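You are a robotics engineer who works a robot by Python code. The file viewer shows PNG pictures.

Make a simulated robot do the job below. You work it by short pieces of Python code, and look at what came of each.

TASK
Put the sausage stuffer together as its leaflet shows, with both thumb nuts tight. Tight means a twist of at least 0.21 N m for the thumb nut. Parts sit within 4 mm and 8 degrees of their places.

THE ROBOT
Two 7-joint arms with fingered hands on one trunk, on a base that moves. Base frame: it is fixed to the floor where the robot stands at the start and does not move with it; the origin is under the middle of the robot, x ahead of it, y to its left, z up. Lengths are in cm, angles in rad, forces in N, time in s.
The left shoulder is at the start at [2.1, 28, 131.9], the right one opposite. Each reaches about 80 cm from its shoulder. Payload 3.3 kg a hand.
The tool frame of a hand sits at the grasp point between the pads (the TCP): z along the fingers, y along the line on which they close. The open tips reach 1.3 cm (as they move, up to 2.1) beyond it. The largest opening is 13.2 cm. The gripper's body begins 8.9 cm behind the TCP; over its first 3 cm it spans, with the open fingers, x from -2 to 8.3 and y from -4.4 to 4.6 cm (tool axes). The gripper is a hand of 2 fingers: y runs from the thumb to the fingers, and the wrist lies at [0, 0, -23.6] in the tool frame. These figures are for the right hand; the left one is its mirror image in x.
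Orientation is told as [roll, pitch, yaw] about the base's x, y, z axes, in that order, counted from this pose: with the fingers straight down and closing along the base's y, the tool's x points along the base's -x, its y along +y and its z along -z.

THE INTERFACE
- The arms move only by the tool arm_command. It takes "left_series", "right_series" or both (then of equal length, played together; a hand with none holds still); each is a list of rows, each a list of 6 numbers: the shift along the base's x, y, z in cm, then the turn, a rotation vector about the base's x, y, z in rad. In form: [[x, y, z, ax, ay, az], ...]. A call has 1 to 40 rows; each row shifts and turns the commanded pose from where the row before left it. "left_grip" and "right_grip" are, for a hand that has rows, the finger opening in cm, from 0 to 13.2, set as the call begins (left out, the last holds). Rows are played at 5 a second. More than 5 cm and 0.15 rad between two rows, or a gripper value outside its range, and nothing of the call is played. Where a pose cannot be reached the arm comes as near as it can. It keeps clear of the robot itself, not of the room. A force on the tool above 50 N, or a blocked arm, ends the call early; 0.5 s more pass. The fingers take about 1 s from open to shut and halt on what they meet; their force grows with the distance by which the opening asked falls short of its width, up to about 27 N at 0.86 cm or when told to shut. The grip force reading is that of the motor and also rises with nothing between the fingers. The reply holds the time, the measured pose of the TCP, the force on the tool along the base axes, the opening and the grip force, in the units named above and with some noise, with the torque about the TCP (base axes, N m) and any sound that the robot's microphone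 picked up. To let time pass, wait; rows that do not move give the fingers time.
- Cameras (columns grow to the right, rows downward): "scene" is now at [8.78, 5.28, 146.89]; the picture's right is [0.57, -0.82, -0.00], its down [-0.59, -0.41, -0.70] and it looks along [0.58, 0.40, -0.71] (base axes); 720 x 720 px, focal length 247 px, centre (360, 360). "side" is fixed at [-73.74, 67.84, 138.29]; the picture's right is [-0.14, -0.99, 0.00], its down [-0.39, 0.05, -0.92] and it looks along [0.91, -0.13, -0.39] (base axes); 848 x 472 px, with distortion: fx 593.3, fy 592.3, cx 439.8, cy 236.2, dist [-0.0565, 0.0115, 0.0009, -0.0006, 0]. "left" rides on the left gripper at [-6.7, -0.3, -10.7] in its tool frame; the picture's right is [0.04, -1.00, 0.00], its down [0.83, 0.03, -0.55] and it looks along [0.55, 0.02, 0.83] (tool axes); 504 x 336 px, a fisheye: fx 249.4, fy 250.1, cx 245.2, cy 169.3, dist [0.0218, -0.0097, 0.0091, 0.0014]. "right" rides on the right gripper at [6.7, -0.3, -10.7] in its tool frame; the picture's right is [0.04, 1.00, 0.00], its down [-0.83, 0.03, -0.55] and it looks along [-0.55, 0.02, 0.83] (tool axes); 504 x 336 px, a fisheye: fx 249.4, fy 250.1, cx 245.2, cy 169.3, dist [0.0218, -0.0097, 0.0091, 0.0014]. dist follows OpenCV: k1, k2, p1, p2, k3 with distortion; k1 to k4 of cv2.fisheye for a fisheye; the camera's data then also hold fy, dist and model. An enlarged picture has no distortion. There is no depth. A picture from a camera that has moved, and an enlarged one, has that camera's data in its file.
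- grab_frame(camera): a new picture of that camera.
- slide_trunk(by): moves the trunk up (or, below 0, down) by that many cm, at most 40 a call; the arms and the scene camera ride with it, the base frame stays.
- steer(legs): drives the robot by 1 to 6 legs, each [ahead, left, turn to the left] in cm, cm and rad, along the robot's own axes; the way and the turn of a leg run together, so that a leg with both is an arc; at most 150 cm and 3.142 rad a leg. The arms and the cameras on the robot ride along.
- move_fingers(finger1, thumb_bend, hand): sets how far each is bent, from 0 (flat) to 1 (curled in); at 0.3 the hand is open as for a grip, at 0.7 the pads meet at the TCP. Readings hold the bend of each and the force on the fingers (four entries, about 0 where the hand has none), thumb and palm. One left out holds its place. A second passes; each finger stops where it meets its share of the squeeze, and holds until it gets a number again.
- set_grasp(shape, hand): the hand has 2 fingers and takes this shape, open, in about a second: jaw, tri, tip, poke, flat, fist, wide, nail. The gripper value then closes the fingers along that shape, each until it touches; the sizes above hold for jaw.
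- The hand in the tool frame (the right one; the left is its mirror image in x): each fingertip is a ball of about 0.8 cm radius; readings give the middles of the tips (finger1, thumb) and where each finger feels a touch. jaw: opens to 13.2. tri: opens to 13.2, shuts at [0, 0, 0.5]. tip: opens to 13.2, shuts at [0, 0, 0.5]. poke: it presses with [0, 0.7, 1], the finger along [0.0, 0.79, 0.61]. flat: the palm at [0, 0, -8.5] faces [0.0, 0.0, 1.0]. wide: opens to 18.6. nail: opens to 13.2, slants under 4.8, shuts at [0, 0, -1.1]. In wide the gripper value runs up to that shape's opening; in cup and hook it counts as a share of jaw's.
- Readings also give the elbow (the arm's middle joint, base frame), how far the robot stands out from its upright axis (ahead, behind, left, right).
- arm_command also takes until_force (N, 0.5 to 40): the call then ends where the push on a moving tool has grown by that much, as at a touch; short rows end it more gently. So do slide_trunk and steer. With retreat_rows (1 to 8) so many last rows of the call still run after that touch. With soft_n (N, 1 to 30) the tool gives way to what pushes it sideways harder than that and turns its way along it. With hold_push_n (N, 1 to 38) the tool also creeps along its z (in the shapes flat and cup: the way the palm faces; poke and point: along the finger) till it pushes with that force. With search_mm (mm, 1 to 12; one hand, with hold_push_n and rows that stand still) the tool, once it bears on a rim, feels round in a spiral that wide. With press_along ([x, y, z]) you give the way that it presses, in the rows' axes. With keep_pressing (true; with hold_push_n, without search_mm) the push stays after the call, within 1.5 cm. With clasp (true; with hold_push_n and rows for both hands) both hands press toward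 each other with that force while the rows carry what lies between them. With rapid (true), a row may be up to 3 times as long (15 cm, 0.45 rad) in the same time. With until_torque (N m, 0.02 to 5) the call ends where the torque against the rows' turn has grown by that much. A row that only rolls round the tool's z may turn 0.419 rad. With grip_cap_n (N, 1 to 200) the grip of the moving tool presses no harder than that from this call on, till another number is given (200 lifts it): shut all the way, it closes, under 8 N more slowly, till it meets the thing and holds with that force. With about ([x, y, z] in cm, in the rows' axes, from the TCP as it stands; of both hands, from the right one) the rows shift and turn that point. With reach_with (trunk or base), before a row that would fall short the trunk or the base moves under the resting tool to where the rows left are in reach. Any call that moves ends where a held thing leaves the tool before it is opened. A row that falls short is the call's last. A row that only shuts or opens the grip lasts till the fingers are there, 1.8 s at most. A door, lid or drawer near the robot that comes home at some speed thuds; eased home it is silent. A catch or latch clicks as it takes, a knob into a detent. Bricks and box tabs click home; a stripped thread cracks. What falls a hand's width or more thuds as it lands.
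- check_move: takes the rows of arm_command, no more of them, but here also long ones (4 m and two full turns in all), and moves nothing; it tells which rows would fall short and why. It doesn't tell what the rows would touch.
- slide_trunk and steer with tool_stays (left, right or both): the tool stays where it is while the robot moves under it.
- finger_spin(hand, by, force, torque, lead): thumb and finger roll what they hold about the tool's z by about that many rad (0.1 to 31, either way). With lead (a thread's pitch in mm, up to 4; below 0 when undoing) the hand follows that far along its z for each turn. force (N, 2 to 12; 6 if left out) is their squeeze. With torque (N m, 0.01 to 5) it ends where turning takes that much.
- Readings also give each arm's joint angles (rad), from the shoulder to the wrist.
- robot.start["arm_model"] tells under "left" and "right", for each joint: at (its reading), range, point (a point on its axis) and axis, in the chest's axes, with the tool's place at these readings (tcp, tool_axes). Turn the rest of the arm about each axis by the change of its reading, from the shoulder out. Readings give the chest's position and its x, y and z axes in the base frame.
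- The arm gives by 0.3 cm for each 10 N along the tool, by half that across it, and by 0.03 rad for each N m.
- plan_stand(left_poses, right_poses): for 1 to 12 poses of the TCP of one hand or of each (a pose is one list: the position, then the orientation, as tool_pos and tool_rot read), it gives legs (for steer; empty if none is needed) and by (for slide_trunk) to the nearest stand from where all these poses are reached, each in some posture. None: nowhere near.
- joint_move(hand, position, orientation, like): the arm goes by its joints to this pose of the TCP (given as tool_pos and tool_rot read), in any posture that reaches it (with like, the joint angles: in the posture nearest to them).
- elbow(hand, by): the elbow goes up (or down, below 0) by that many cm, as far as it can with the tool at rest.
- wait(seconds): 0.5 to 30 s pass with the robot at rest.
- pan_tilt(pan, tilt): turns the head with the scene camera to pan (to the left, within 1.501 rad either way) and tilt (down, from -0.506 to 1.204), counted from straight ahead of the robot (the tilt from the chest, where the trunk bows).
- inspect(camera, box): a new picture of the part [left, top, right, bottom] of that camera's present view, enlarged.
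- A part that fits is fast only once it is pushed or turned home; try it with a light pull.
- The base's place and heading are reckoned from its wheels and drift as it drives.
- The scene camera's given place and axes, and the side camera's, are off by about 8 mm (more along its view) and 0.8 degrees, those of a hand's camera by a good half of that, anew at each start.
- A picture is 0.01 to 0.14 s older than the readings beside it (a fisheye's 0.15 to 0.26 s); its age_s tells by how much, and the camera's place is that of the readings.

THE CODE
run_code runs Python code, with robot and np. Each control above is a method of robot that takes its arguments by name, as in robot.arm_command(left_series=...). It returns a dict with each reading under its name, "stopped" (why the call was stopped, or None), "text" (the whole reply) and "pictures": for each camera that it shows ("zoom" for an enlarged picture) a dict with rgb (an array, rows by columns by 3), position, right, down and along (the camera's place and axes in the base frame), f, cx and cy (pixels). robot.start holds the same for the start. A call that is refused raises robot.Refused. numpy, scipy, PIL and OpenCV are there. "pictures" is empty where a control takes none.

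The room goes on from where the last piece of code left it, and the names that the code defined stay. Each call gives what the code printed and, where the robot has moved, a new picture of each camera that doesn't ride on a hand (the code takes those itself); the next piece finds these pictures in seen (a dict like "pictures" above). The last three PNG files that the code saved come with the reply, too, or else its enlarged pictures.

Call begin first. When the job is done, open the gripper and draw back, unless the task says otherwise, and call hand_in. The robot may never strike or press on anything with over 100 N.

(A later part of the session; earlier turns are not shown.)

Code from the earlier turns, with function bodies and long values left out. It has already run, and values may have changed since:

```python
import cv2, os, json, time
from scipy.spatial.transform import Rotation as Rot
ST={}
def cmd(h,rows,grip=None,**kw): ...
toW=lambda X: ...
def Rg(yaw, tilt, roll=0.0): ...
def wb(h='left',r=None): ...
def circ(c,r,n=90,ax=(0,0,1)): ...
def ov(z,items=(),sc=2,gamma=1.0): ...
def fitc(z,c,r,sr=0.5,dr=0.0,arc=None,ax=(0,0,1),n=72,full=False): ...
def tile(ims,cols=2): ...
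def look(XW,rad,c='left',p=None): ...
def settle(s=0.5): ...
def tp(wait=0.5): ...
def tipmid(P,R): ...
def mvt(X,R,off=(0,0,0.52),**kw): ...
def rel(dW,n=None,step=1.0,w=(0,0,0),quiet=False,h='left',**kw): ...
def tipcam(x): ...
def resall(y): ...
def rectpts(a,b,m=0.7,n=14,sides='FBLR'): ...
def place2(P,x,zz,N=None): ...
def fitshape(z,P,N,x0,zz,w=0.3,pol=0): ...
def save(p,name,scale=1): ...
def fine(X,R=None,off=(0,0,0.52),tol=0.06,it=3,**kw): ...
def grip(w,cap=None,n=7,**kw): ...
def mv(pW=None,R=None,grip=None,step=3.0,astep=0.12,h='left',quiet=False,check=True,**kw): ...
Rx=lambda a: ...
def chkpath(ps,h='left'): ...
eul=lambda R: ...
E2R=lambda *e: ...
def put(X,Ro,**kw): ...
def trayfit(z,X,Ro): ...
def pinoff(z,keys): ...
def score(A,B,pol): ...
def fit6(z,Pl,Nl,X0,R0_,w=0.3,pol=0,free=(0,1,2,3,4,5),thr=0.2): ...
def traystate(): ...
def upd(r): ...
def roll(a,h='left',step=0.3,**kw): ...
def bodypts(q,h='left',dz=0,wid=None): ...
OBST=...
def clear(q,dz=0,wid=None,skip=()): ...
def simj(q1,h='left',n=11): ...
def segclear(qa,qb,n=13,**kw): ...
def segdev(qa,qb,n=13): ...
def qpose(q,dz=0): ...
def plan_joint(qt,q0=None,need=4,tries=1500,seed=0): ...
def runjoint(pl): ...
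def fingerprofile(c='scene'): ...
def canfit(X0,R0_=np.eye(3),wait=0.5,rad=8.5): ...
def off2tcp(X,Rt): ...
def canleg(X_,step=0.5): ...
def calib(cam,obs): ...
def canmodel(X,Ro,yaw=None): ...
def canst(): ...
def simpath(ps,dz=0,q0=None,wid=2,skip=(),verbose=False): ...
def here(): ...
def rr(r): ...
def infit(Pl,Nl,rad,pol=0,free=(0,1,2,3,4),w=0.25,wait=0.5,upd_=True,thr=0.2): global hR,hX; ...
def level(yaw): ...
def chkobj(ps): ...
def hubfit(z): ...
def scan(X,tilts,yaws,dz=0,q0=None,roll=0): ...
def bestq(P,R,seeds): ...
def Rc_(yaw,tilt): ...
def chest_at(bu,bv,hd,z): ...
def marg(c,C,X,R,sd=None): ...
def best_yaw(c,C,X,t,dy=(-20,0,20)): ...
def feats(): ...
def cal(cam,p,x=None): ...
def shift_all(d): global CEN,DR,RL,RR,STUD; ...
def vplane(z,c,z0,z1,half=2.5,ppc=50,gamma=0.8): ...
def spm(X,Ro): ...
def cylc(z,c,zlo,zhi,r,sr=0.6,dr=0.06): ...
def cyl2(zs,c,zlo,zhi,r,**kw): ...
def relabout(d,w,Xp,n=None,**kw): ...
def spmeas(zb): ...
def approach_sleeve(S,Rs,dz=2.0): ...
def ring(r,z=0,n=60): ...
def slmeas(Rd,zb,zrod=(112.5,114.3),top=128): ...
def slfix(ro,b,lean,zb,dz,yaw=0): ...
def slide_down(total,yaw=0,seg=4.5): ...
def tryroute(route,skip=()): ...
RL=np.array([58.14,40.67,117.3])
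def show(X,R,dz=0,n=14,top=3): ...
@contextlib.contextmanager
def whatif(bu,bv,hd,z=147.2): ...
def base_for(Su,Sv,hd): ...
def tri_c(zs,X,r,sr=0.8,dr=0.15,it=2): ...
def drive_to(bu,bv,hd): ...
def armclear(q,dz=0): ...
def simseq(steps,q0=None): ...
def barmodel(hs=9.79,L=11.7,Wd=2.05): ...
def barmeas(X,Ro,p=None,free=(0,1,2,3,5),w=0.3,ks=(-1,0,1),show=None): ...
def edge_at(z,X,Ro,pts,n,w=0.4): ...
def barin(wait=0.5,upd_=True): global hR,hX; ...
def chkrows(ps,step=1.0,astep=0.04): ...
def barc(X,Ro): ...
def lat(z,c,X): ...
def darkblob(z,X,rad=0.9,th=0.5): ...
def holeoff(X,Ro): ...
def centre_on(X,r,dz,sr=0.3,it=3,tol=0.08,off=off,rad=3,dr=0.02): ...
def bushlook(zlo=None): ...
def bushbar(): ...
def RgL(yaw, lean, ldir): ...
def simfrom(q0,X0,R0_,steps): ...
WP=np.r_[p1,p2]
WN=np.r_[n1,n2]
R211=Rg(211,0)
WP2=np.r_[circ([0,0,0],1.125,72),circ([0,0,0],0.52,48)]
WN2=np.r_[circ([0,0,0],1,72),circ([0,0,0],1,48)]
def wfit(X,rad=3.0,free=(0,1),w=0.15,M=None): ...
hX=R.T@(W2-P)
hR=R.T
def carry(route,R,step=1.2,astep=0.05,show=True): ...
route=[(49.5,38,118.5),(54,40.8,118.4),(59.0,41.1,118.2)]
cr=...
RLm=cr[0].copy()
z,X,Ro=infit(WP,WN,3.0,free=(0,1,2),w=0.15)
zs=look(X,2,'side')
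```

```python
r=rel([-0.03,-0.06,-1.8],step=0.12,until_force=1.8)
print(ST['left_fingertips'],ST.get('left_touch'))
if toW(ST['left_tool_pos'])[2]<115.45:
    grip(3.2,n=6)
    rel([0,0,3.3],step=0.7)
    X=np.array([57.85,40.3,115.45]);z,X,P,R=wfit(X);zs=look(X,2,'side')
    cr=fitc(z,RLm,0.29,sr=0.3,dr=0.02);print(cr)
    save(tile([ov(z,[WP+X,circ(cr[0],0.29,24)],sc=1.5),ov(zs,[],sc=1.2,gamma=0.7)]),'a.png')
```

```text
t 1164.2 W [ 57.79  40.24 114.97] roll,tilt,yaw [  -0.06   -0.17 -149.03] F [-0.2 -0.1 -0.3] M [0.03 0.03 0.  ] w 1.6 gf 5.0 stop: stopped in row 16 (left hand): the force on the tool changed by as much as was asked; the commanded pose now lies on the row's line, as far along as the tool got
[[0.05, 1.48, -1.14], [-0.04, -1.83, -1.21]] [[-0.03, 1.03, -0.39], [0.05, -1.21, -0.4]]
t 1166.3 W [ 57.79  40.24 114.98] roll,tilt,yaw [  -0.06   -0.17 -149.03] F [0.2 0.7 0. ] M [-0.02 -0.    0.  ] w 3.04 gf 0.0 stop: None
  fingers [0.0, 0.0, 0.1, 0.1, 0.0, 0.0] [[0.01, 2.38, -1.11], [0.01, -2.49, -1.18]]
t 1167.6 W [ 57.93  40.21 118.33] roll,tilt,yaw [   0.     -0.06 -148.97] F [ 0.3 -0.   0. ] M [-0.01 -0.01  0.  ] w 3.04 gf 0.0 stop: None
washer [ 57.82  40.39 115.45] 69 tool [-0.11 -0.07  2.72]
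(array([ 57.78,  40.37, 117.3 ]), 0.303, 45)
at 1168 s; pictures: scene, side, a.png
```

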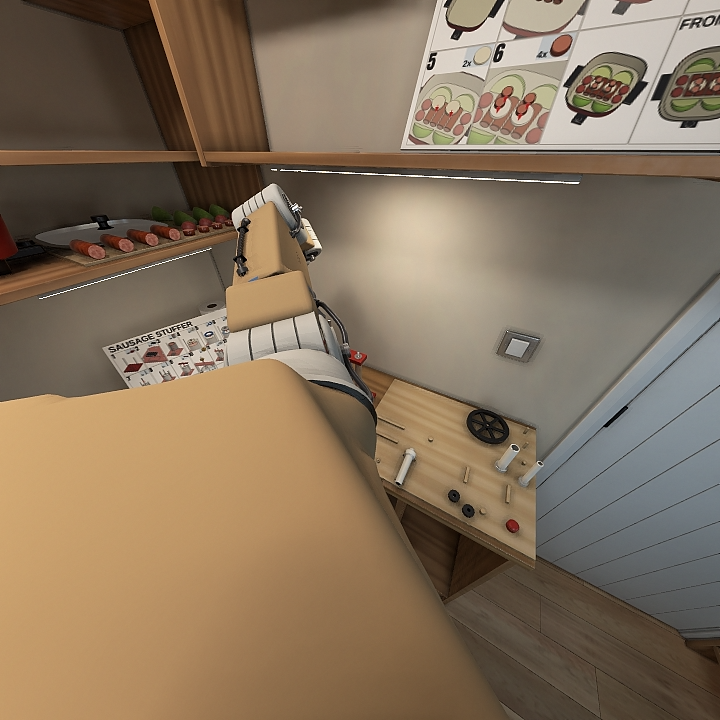

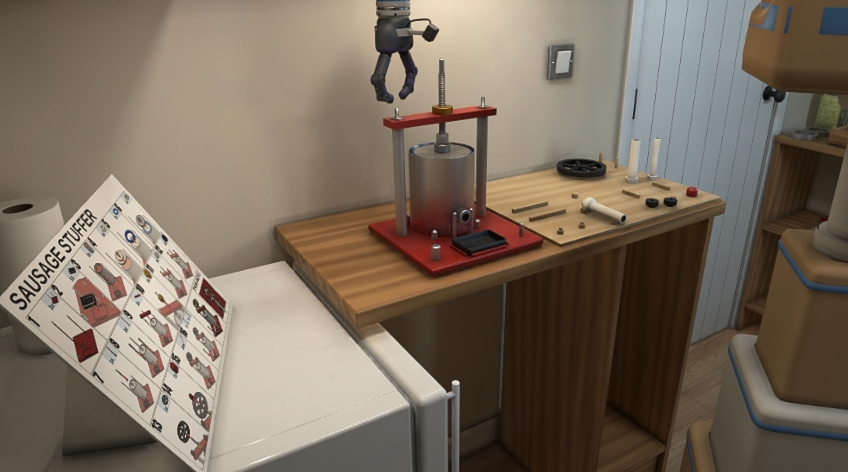

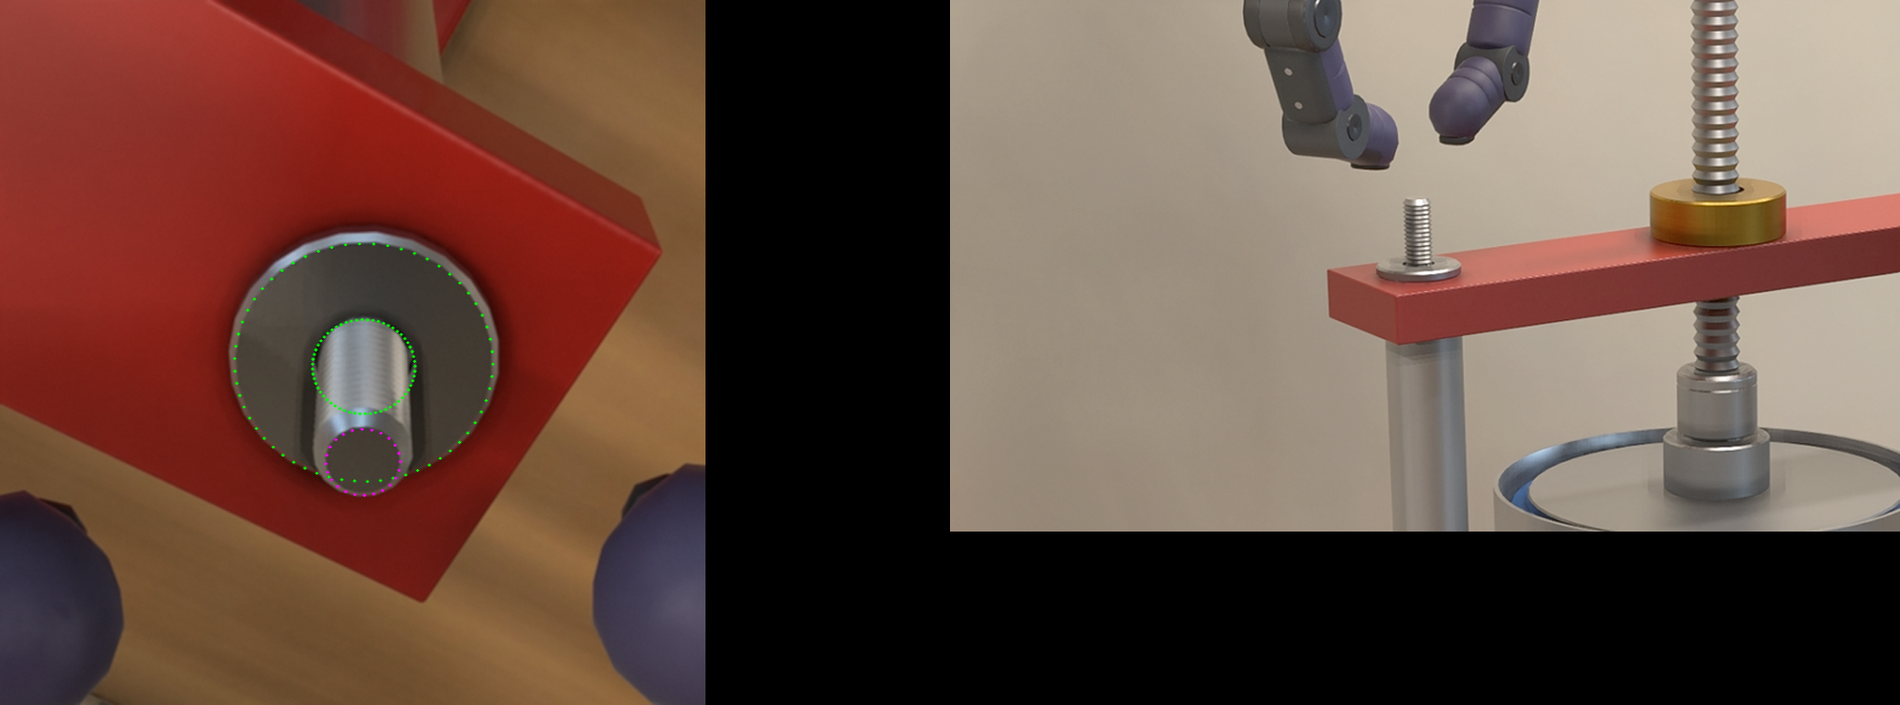

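```python
RL=np.array([57.82,40.37,117.3]);RR=np.array([57.7,20.73,117.28])
print(OBST)
```

```text
{'rodL': ((np.float64(58.01954762433734), np.float64(40.43654289359766)), 0.4, 117.3), 'rodR': ((np.float64(57.84954762433734), np.float64(20.936542893597668)), 0.4, 117.3), 'can': ((np.float64(57.999547624337346), np.float64(30.586542893597667)), 6.6, 107.8), 'nzK': ((np.float64(58.249547624337346), np.float64(-27.613457106402333)), 1.3, 101.3), 'nzT': ((np.float64(56.34954762433734), np.float64(-33.613457106402336)), 1, 101.3), 'spindle': ((np.float64(58.01954762433734), np.float64(30.656542893597667)), 0.7, 125.5), 'slL': ((np.float64(58.01954762433734), np.float64(40.43654289359766)), 1.1, 113.4), 'slR': ((np.float64(57.789547624337345), np.float64(20.766542893597666)), 1.1, 113.5), 'bar0': ((np.float64(57.90954762433734), np.float64(20.866542893597664)), 2.6, 115.1), 'bar1': ((np.float64(57.90954762433734), np.float64(24.786542893597662)), 2.6, 115.1), 'bar2': ((np.float64(57.90954762433734), np.float64(28.706542893597664)), 2.6, 115.1), 'bar3': ((np.float64(57.90954762433734), np.float64(32.62654289359766)), 2.6, 115.1), 'bar4': ((np.float64(57.90954762433734), np.float64(36.54654289359766)), 2.6, 115.1), 'bar5': ((np.float64(57.90954762433734), np.float64(40.46654289359766)), 2.6, 115.1)}
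at 1168 s; pictures: none, as the robot has not moved
```

```python
qp=np.array([0.56,1.28,-1.42,1.84,-0.79,-0.44,1.7])
def qyaw(y): q=qp.copy();q[6]+=np.radians(y-211);return q
PG2=np.array([42.43,5.65,91.7]);PG1=np.array([42.5,11.65,91.7])
for name,pg,y0,y1,RX in [('A',PG1,90,90,(52,-9,92)),('B',PG2,0,110,(52,-9,92)),('C',PG1,20,120,(52,-9,92)),('D',PG2,270,160,(52,-9,92)),('E',PG1,60,100,(52,-9,92))]:
    print(name)
    simfrom(qyaw(y0),(42.3,5.8,94.9),Rg(y0,0),[(tuple(pg+[0,0,3]),Rg(y0,62),0),(tuple(pg),Rg(y0,62),0),((47,3,96),Rg((y0+y1)/2,10),0),(RX,Rg(y1,-45),0)])
```

```text
A
(np.float64(42.5), np.float64(11.65), np.float64(94.7)) [ 0.86  0.1  -2.57  0.52 -1.47  0.37 -0.12] X (3.0, 'counter') elbow [ 34.  -6. 127.]
(np.float64(42.5), np.float64(11.65), np.float64(91.7)) [ 0.87  0.12 -2.57  0.66 -1.35  0.44  0.03] X (1.3, 'counter') elbow [ 34.  -6. 127.]
(47, 3, 96) [ 1.2   1.01 -2.02  1.63 -0.99 -0.26 -0.15] m 0.04 (2.4, 'counter') elbow [ 46.  12. 140.]
(52, -9, 92) [ 0.63  0.99 -1.83  1.04  0.27  0.44 -0.45] m 0.60 (3.6, 'counter') elbow [ 42.  16. 132.]
B
(np.float64(42.43), np.float64(5.65), np.float64(94.7)) [ 0.55  0.65 -2.14  1.64 -0.62 -1.91 -1.27] X (6.3, 'counter') elbow [ 38.  10. 126.]
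(np.float64(42.43), np.float64(5.65), np.float64(91.7)) [ 0.48  0.55 -2.07  1.42 -0.87 -1.83 -1.05] m 0.10 (4.7, 'counter') elbow [ 35.   9. 124.]
(47, 3, 96) [-0.01  0.03  0.71  1.73 -0.99 -1.72 -2.67] m 0.29 (4.6, 'counter') elbow [ 22.   8. 118.]
(52, -9, 92) [ 0.3  -0.05  1.53  1.11 -1.14 -1.1  -2.44] m 0.30 (3.6, 'counter') elbow [ 26.   2. 120.]
C
(np.float64(42.5), np.float64(11.65), np.float64(94.7)) [ 0.28  0.77 -1.65  1.63 -0.64 -1.91 -1.33] m 0.10 (5.7, 'counter') elbow [ 36.  16. 125.]
(np.float64(42.5), np.float64(11.65), np.float64(91.7)) [ 0.36  0.69 -1.88  1.48 -0.35 -1.8  -1.45] m 0.12 (3.9, 'counter') elbow [ 36.  13. 125.]
(47, 3, 96) [-0.02  0.05  0.63  1.72 -0.76 -1.75 -2.57] m 0.26 (3.8, 'counter') elbow [ 22.   8. 118.]
(52, -9, 92) [ 0.21 -0.15  1.38  1.27 -1.04 -0.92 -2.26] m 0.24 (3.6, 'counter') elbow [ 22.   2. 119.]
D
(np.float64(42.43), np.float64(5.65), np.float64(94.7)) [-0.29  0.99 -1.02  0.92  0.64  0.95  2.53] m 0.44 (2.7, 'counter') elbow [ 32.  26. 130.]
(np.float64(42.43), np.float64(5.65), np.float64(91.7)) [-0.23  0.85 -0.91  0.69  0.43  1.1   2.38] m 0.55 (-0.3, 'counter') elbow [ 31.  24. 127.]
(47, 3, 96) [ 0.87  1.24 -1.61  1.56 -0.84 -0.03  1.67] m 0.62 (1.2, 'bar0') elbow [ 44.  19. 139.]
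(52, -9, 92) [ 0.71  0.82 -2.04  1.53  0.47 -1.04  0.35] m 0.53 (3.6, 'counter') elbow [ 42.  11. 130.]
E
(np.float64(42.5), np.float64(11.65), np.float64(94.7)) [ 0.9   0.12 -2.57  1.11 -1.47 -0.18  0.18] X (2.6, 'counter') elbow [ 35.  -7. 127.]
(np.float64(42.5), np.float64(11.65), np.float64(91.7)) [ 0.77  0.07 -2.57  0.81 -1.44 -0.18  0.02] X (-0.1, 'counter') elbow [ 32.  -6. 125.]
(47, 3, 96) [ 1.2   1.02 -2.02  1.66 -0.99 -0.31 -0.31] m 0.03 (2.4, 'counter') elbow [ 46.  12. 140.]
(52, -9, 92) [ 0.6   1.02 -1.83  1.19  0.35  0.22 -0.36] m 0.60 (3.6, 'counter') elbow [ 42.  17. 133.]
at 1168 s; pictures: none, as the robot has not moved
```

```python
route=[(54,40.8,119.2),(49.5,38,119),(49.5,22,119),(57.7,20.7,118.6)]
if chkrows([(X,R211) for X in route],step=2.0):
    carry(route,R211,step=2.0)
    W1=np.array([57.7,20.75,115.45]);z,W1,P,R=wfit(W1,M=(WP2[:72],WN2[:72]))
    rel(W1+[0,0,0.7]-(P+R@np.array([0,-0.06,-0.54])),step=0.5,until_force=2)
    z,W1,P,R=wfit(W1,M=(WP2[:72],WN2[:72]))
    save(ov(z,[WP2+W1],sc=1.5),'a.png')
```

```text
19 rows: every row is in reach
t 1169.1 W [ 53.86  40.69 119.09] roll,tilt,yaw [  -0.      0.29 -148.91] F [-0.5  0.1 -0.4] M [ 0.01 -0.01  0.02] w 3.1 gf 0.0 stop: None
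q [ 0.43  2.02 -1.43  1.15 -0.78  0.74  0.83] margin [1.58 0.55 1.13 1.11 0.68 1.27 2.17] elbow [ 35.87  29.12 156.46] chest z 147.22
t 1170.2 W [ 49.3   38.02 119.06] roll,tilt,yaw [   0.4    -0.   -148.85] F [-0.1  0.  -0.4] M [-0.   -0.01  0.02] w 3.1 gf 0.1 stop: None
q [ 0.61  2.19 -1.52  1.51 -0.78  0.55  0.92] margin [1.76 0.38 1.05 1.01 0.69 1.46 2.09] elbow [ 31.19  30.83 159.43] chest z 147.22
t 1172.5 W [ 49.65  22.05 118.81] roll,tilt,yaw [  -0.11   -0.   -148.97] F [-0.7  0.1  0.1] M [0.01 0.02 0.03] w 3.1 gf 0.0 stop: None
q [ 0.56  2.13 -1.09  1.98 -0.98  0.26  1.41] margin [1.72 0.43 1.48 0.53 0.48 1.75 1.6 ] elbow [ 32.91  29.76 159.34] chest z 147.32
t 1174.0 W [ 57.88  20.77 118.58] roll,tilt,yaw [  -0.17    0.17 -148.91] F [-0.4 -0.6  0.6] M [ 0.03 -0.01  0.01] w 3.1 gf 0.1 stop: None
q [ 0.28  1.9  -0.69  1.55 -1.19  0.33  1.24] margin [1.43 0.66 1.88 0.96 0.28 1.68 1.77] elbow [ 38.72  26.99 155.38] chest z 147.2
washer [ 57.64  20.74 115.45] 50 tool [-0.12 -0.01  3.33]
t 1176.4 W [ 57.5   20.55 115.49] roll,tilt,yaw [  -0.17    0.17 -149.08] F [ 0.2 -0.1 -0.3] M [-0.02  0.01  0.02] w 3.1 gf 0.1 stop: None
washer [ 57.67  20.72 115.45] 54 tool [ 0.11 -0.14  0.15]
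at 1177 s; pictures: scene, side, a.png
```

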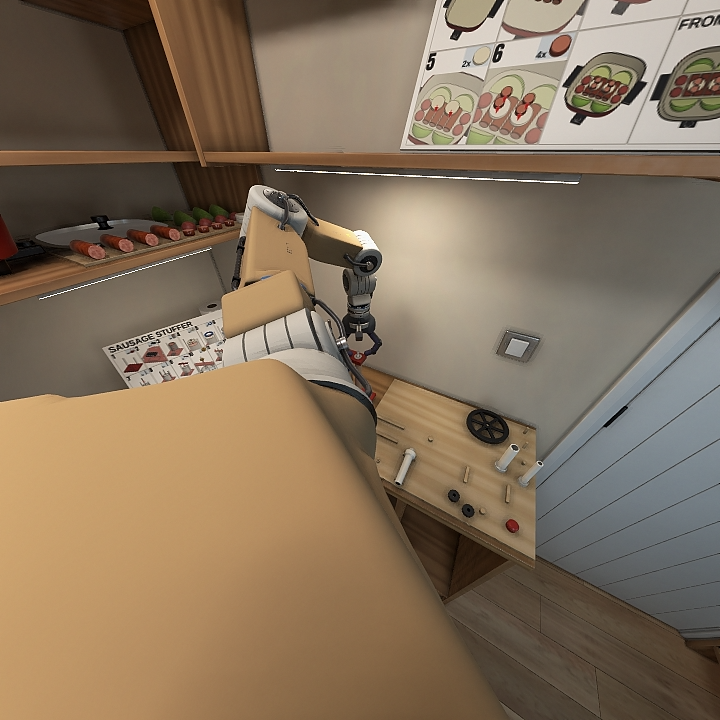

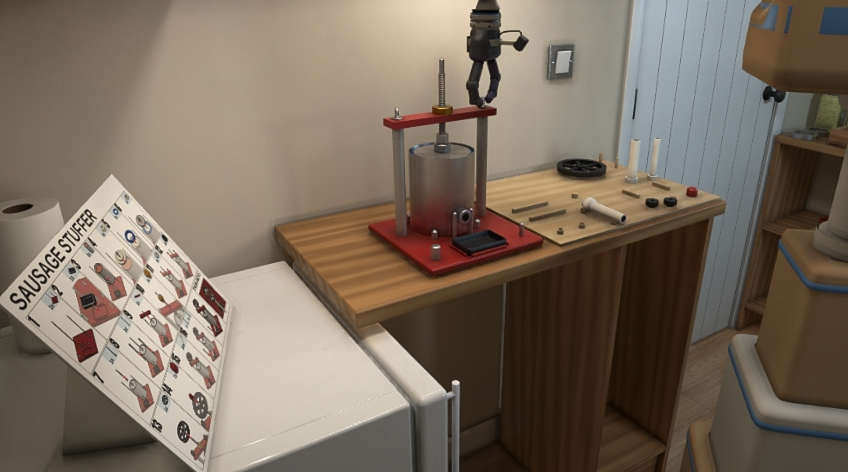

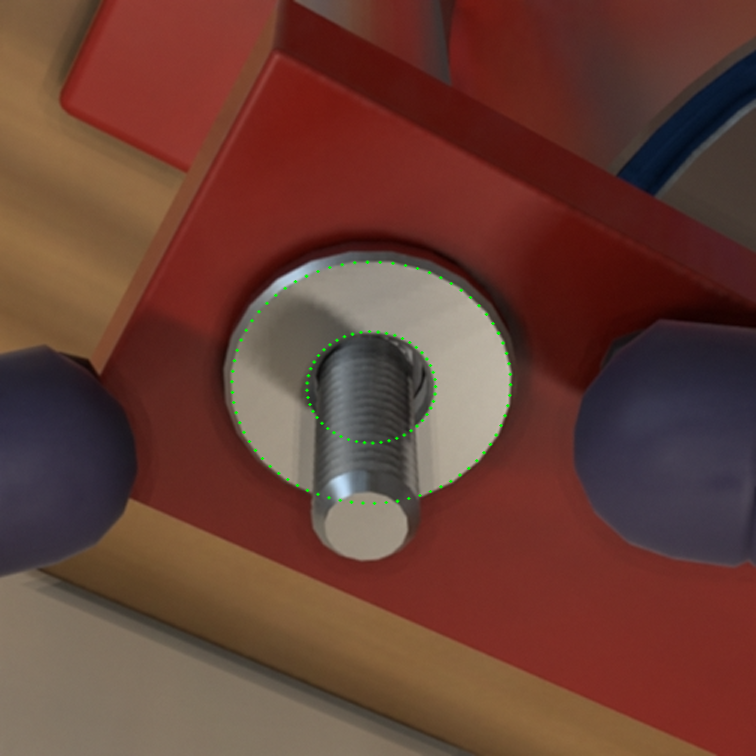

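```python
def nailpick(X,M):
    z,X,P,R=wfit(X,M=M);t=R.T@(X-P)
    rel(R@np.array([t[0],t[1]+0.06,0.15]),n=2,until_force=2)
    r=rel([0,0,-0.9],step=0.08,until_force=1.8)
    z,X,P,R=wfit(X,M=M,free=(0,1,2));t=R.T@(X-P)
    if abs(t[0])>0.16 or abs(t[1]+0.06)>0.3 or not r['stopped']: print('check');return z,X
    r=cmd('left',[[0]*6]*5,hold_push_n=3);wb('left',r)
    r=cmd('left',[[0]*6]*12,0.0,hold_push_n=3,grip_cap_n=5);wb('left',r);print(r['left_fingertips'],r.get('left_touch'),r['left_finger forces'])
    rel([0,0,0.9],n=3)
    global hX,hR
    hX=np.array([0.0,-0.1,-0.44]);P,R=tp(0.5);hR=R.T
    z,X,Ro=infit(M[0],M[1],3.0,free=(0,1,2),w=0.15);return z,X
z,X=nailpick(W1,(WP2[:72],WN2[:72]));zs=look(X,2,'side')
save(tile([ov(z,[WP2+X],sc=1.5),ov(zs,[],sc=1.2,gamma=0.7)]),'a.png')
```

```text
washer [ 57.65  20.71 115.45] 58 tool [ 0.09 -0.14  0.15]
t 1178.1 W [ 57.65  20.64 115.45] roll,tilt,yaw [  -0.17    0.06 -149.08] F [-0.3  0.6 -0.6] M [ 0.01 -0.02  0.02] w 3.1 gf 0.0 stop: None
t 1180.7 W [ 57.68  20.56 114.91] roll,tilt,yaw [  -0.17    0.06 -149.08] F [-0.2  0.3 -0.3] M [-0.03 -0.03 -0.01] w 3.1 gf 0.0 stop: stopped in row 10 (left hand): the force on the tool changed by as much as was asked; the commanded pose now lies on the row's line, as far along as the tool got
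washer [ 57.62  20.71 115.46] 62 tool [-0.05 -0.1  -0.56]
t 1182.5 W [ 57.72  20.6  114.92] roll,tilt,yaw [  -0.11    0.06 -149.08] F [-0.9  0.4  3.9] M [-0.04 -0.02  0.01] w 3.19 gf 0.1 stop: None
t 1185.0 W [ 57.72  20.55 114.86] roll,tilt,yaw [  -0.11    0.06 -149.08] F [-0.1  0.2  3.1] M [ 0.02  0.   -0.05] w 1.83 gf 5.4 stop: None
[[-0.03, 1.66, -1.12], [0.02, -1.88, -1.18]] [[0.15, 1.12, -0.59], [-0.17, -1.27, -0.53]] [5.0, 0.0, 0.0, 0.1, 4.2, 0.0]
t 1185.9 W [ 57.74  20.76 115.7 ] roll,tilt,yaw [  -0.17    0.06 -149.08] F [ 1.5 -0.8  0.1] M [-0.02  0.03  0.04] w 1.68 gf 4.7 stop: None
1186.9 obj [ 57.62  20.71 116.2 ] [-0.  0. -0.] 48 / 72 in hand [-0.12 -0.12 -0.61] F [ 1.2 -0.9  1.1] [[0.16, 1.11, -0.4], [-0.25, -1.32, -0.42]]
at 1187 s; pictures: scene, side, a.png
```

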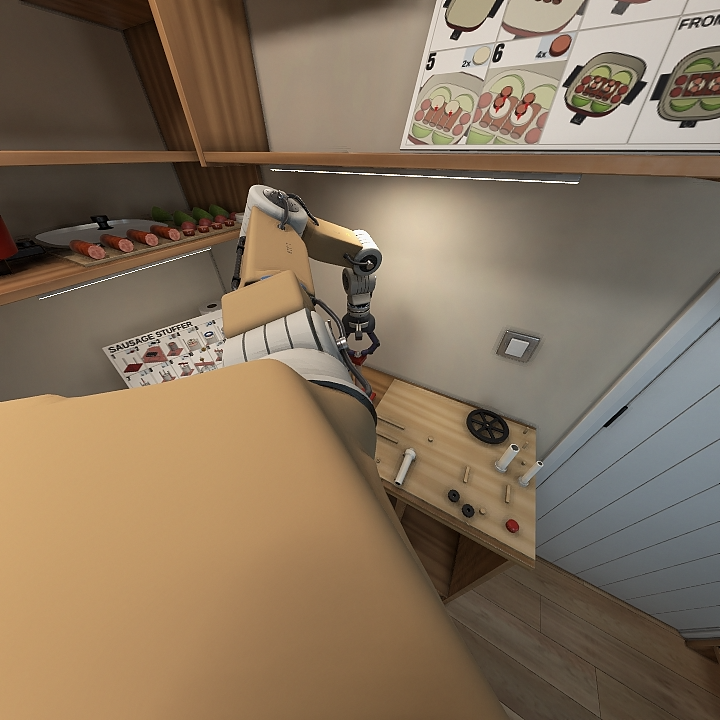

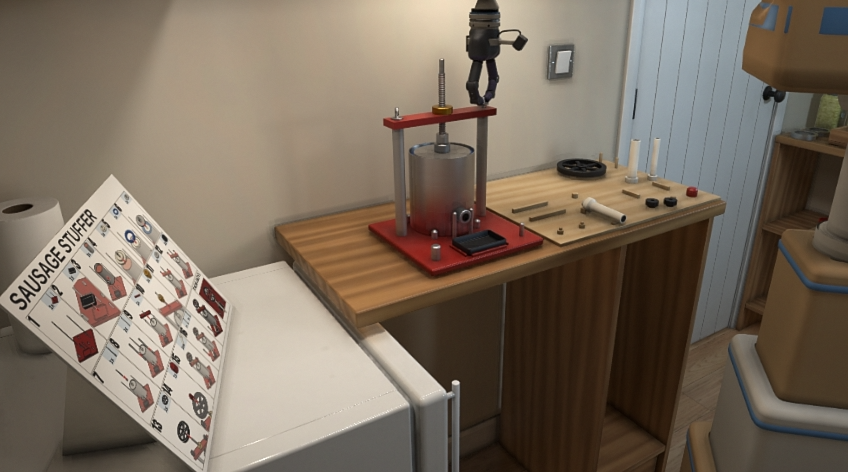

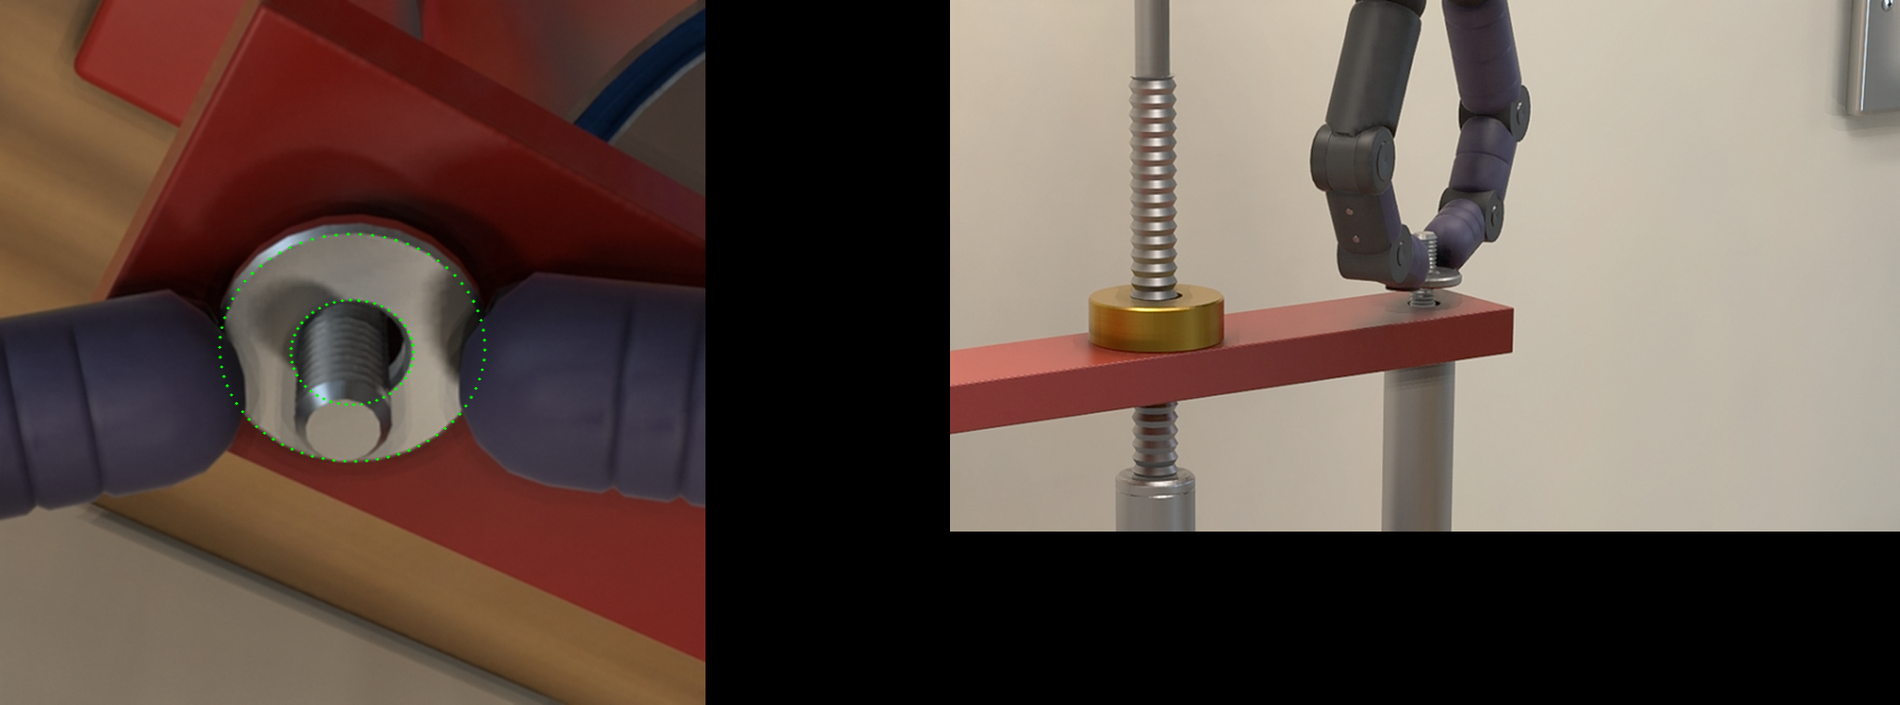

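```python
rel([0.06,-0.1,0.6],n=3);settle(2)
z,X,Ro=infit(WP2[:72],WN2[:72],3.0,free=(0,1,2),w=0.15)
rel([0,0,2.0],n=6)
hX=np.array([0.0,-0.1,-0.44]);z,X,Ro=infit(WP2,WN2,3.0,free=(0,1,2),w=0.15)
route=[(50,20.6,118.5),(44.5,20,110),(43,15,102),(42.6,7,96.5),(43.4,6.2,93.2)]
if abs(hX[0])<0.15 and -0.6<hX[2]<-0.33 and chkrows([(X,R211) for X in route],step=1.3):
    carry(route,R211,step=1.3)
    z,X,Ro=infit(WP2,WN2,3.5,free=(0,1,2),w=0.15);zs=look(X,2,'side')
    save(tile([ov(z,[WP2+X,circ([42.43,5.65,92.05],0.33,24),circ([42.43,5.65,91.56],0.66,36)],sc=1.5),ov(zs,[],sc=1.2,gamma=0.7)]),'a.png')
```

```text
t 1187.8 W [ 57.71  20.57 116.37] roll,tilt,yaw [  -0.11    0.06 -149.08] F [ 1.  -0.5 -0.2] M [ 0.05 -0.02 -0.02] w 1.64 gf 5.0 stop: None
1190.3 obj [ 57.65  20.67 116.88] [-0.02  0.08  0.01] 54 / 72 in hand [-0.09 -0.15 -0.53] F [ 0.2 -1.  -0.2] [[0.14, 1.02, -0.43], [-0.26, -1.28, -0.41]]
t 1191.8 W [ 57.75  20.58 118.42] roll,tilt,yaw [  -0.17    0.06 -149.08] F [ 0.2 -0.5  0.2] M [-0.03 -0.01 -0.01] w 1.65 gf 5.4 stop: None
1192.3 obj [ 57.64  20.6  118.85] [ 0.05 -0.04  0.  ] 88 / 120 in hand [-0.07 -0.15 -0.5 ] F [-0.9 -0.  -0.7] [[0.12, 0.93, -0.42], [-0.15, -1.32, -0.33]]
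33 rows: every row is in reach
t 1194.8 W [ 49.81  20.51 118.49] roll,tilt,yaw [  -0.17    0.06 -149.08] F [-0.2 -0.4  0. ] M [-0.01 -0.01 -0.03] w 1.65 gf 4.9 stop: None
q [ 0.55  2.1  -1.04  2.   -1.    0.24  1.45] margin [1.7  0.47 1.52 0.52 0.46 1.77 1.55] elbow [ 33.94  29.47 158.99] chest z 147.18
t 1196.7 W [ 44.64  20.14 109.84] roll,tilt,yaw [   0.23    0.17 -148.97] F [ 0.5 -0.1 -0.9] M [ 0.01 -0.02  0.  ] w 1.64 gf 4.3 stop: None
q [ 0.57  2.   -1.4   2.12 -0.72 -0.05  1.49] margin [1.72 0.57 1.17 0.39 0.74 1.96 1.51] elbow [ 35.21  29.81 155.6 ] chest z 147.17
t 1198.7 W [ 43.14  14.91 102.05] roll,tilt,yaw [   0.34   -0.23 -148.97] F [ 0.2  0.5 -0.1] M [ 0.04 -0.03 -0.02] w 1.56 gf 5.0 stop: None
q [ 0.52  1.69 -1.44  2.06 -0.68 -0.29  1.59] margin [1.67 0.88 1.13 0.45 0.79 1.71 1.41] elbow [ 39.5   27.35 148.29] chest z 147.17
t 1200.8 W [42.37  7.15 96.6 ] roll,tilt,yaw [  -0.52   -0.23 -148.97] F [ 0.2  0.4 -0.2] M [-0.01 -0.01  0.  ] w 1.56 gf 5.1 stop: None
q [ 0.56  1.35 -1.38  1.92 -0.85 -0.43  1.73] margin [1.71 1.21 1.18 0.59 0.62 1.57 1.27] elbow [ 42.51  23.18 139.82] chest z 147.33
t 1201.9 W [43.45  6.17 93.26] roll,tilt,yaw [   0.29    0.06 -148.85] F [-0.6 -0.3 -0.6] M [-0.05 -0.02 -0.03] w 1.51 gf 5.4 stop: None
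q [ 0.53  1.26 -1.39  1.76 -0.77 -0.41  1.65] margin [1.68 1.31 1.18 0.75 0.7  1.6  1.36] elbow [ 42.23  21.66 137.51] chest z 147.33
1202.4 obj [43.5   6.32 93.65] [-0.57 -0.33  0.04] 62 / 120 in hand [ 0.1  -0.17 -0.46] F [-0.6 -0.6 -0.1] [[0.16, 0.91, -0.33], [0.15, -1.27, -0.27]]
at 1202 s; pictures: scene, side, a.png
```

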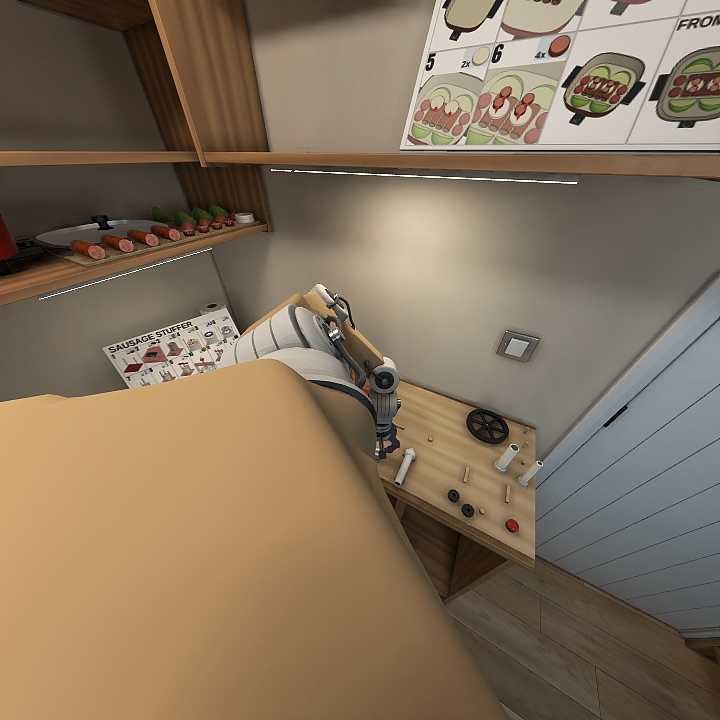

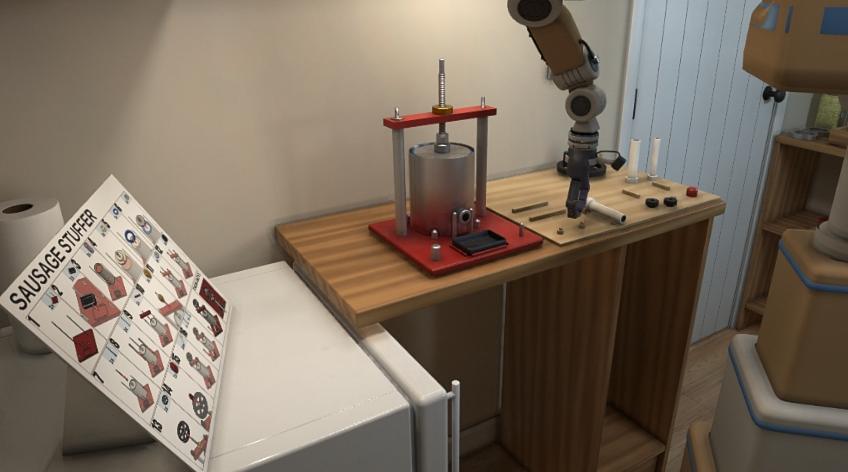

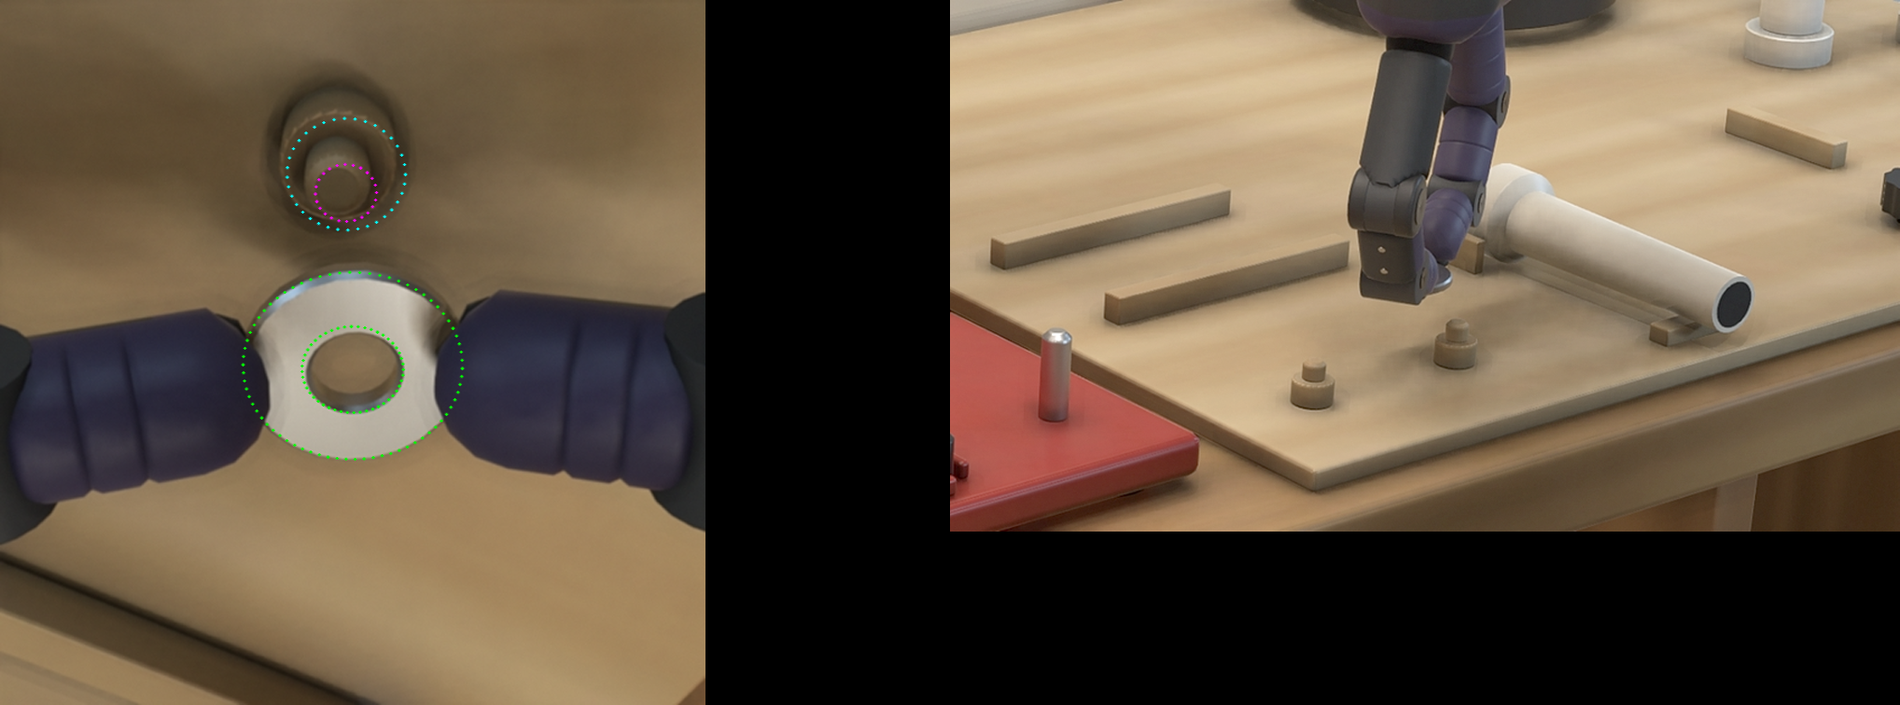

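```python
z,X,Ro=infit(WP2,WN2,3.5,free=(0,1,2),w=0.1)
PG=np.array([42.43,5.57,92.05])
rel(PG+[0,0,0.6]-X,step=0.4,until_force=1.8)
z,X,Ro=infit(WP2,WN2,3.0,free=(0,1,2),w=0.1);zs=look(X,2,'side');print(PG-X)
save(tile([ov(z,[WP2+X,circ(PG,0.25,24)],sc=1.5),ov(zs,[],sc=1.2,gamma=0.7)]),'a.png')
```

```text
1202.9 obj [43.73  6.48 93.26] [-0.57 -0.33  0.04] 86 / 120 in hand [ 0.37 -0.18 -0.06] F [-0.1  0.6 -0.6] [[0.21, 0.94, -0.38], [0.2, -1.38, -0.26]]
t 1204.3 W [42.26  5.23 92.57] roll,tilt,yaw [   0.46    0.11 -148.97] F [-0.3 -0.5 -0.2] M [0.01 0.01 0.04] w 1.5 gf 5.3 stop: None
1204.8 obj [42.5   5.75 92.66] [-0.47 -0.31 -0.05] 77 / 120 in hand [ 0.38 -0.18 -0.05] F [ 0.3 -0.3 -0.9] [[0.18, 0.91, -0.4], [0.18, -1.34, -0.38]]
[-0.07 -0.18 -0.61]
at 1205 s; pictures: scene, side, a.png
```

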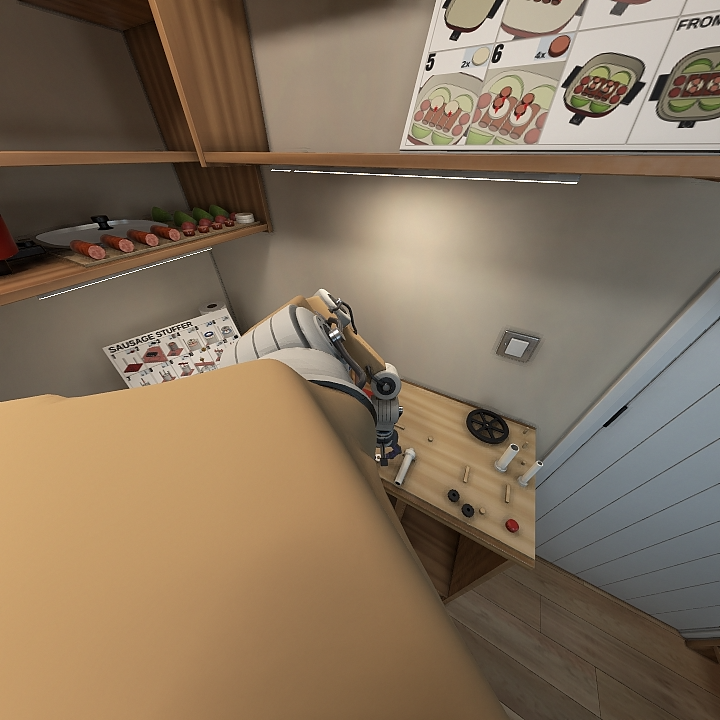

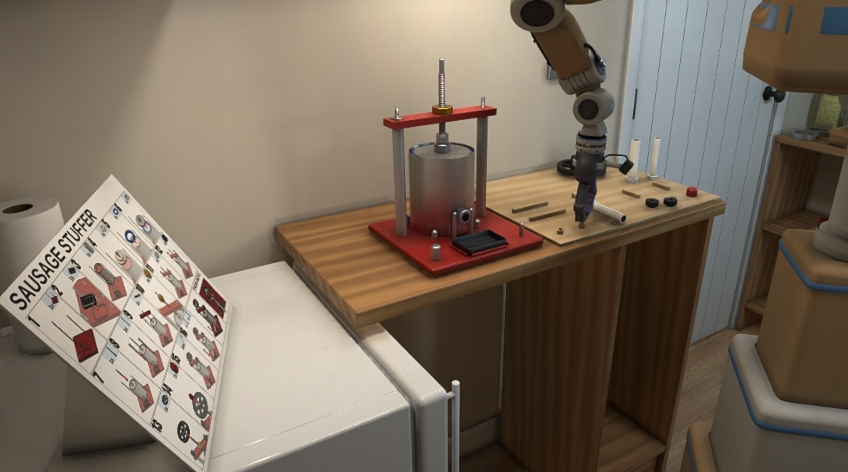

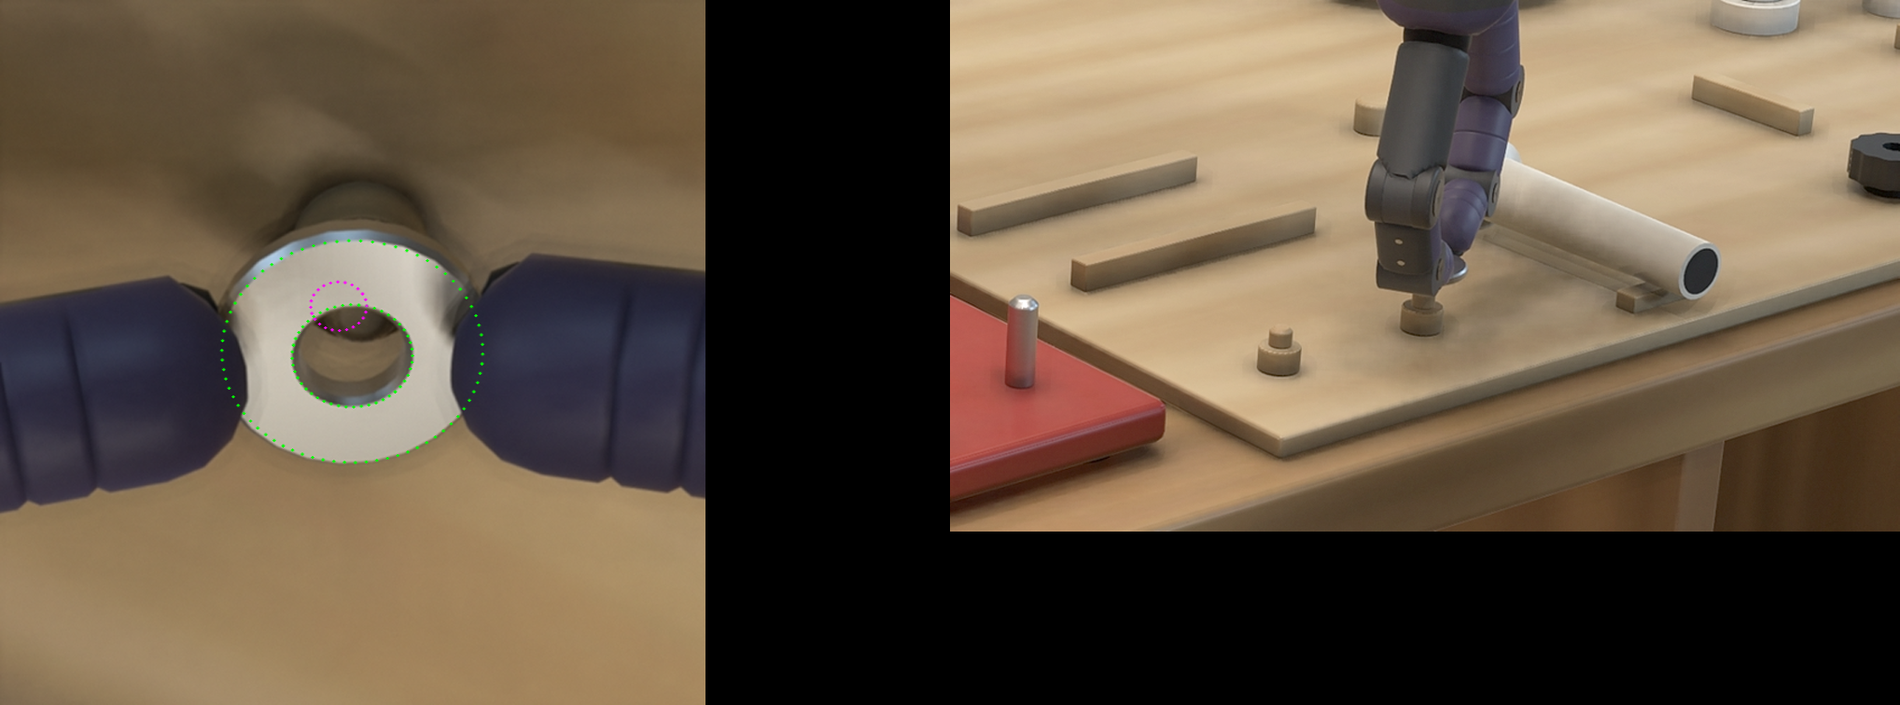

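```python
P,R=tp(0.5);z=look(P+R@np.array([0.1,-0.17,-0.42]),2.2)
for t0 in (-8,0,8):
    Ro0=Rot.from_rotvec(R[:,1]*np.radians(t0)).as_matrix()
    X,Ro,n=fit6(z,WP2,WN2,P+R@np.array([0.13,-0.17,-0.42]),Ro0,w=0.08);print(t0,n,R.T@(X-P),np.degrees(R.T@Rot.from_matrix(Ro).as_rotvec()))
zs=look(X,1,'side');zz=zs['rgb'][150:330,330:520]
save(tile([ov(z,[WP2@Ro.T+X],sc=1.7),cv2.resize(zz,None,fx=4.5,fy=4.5,interpolation=cv2.INTER_CUBIC)]),'a.png')
```

```text
-8 2 [-5.14 -0.31 -9.  ] [  6.25  -4.57 -80.  ]
0 0 [ -5.96  -0.37 -10.3 ] [ 0.99 -1.04 -0.03]
8 11 [ -5.92  -0.37 -10.25] [ -1.47   1.01 154.42]
at 1205 s; pictures: scene, side, a.png
```

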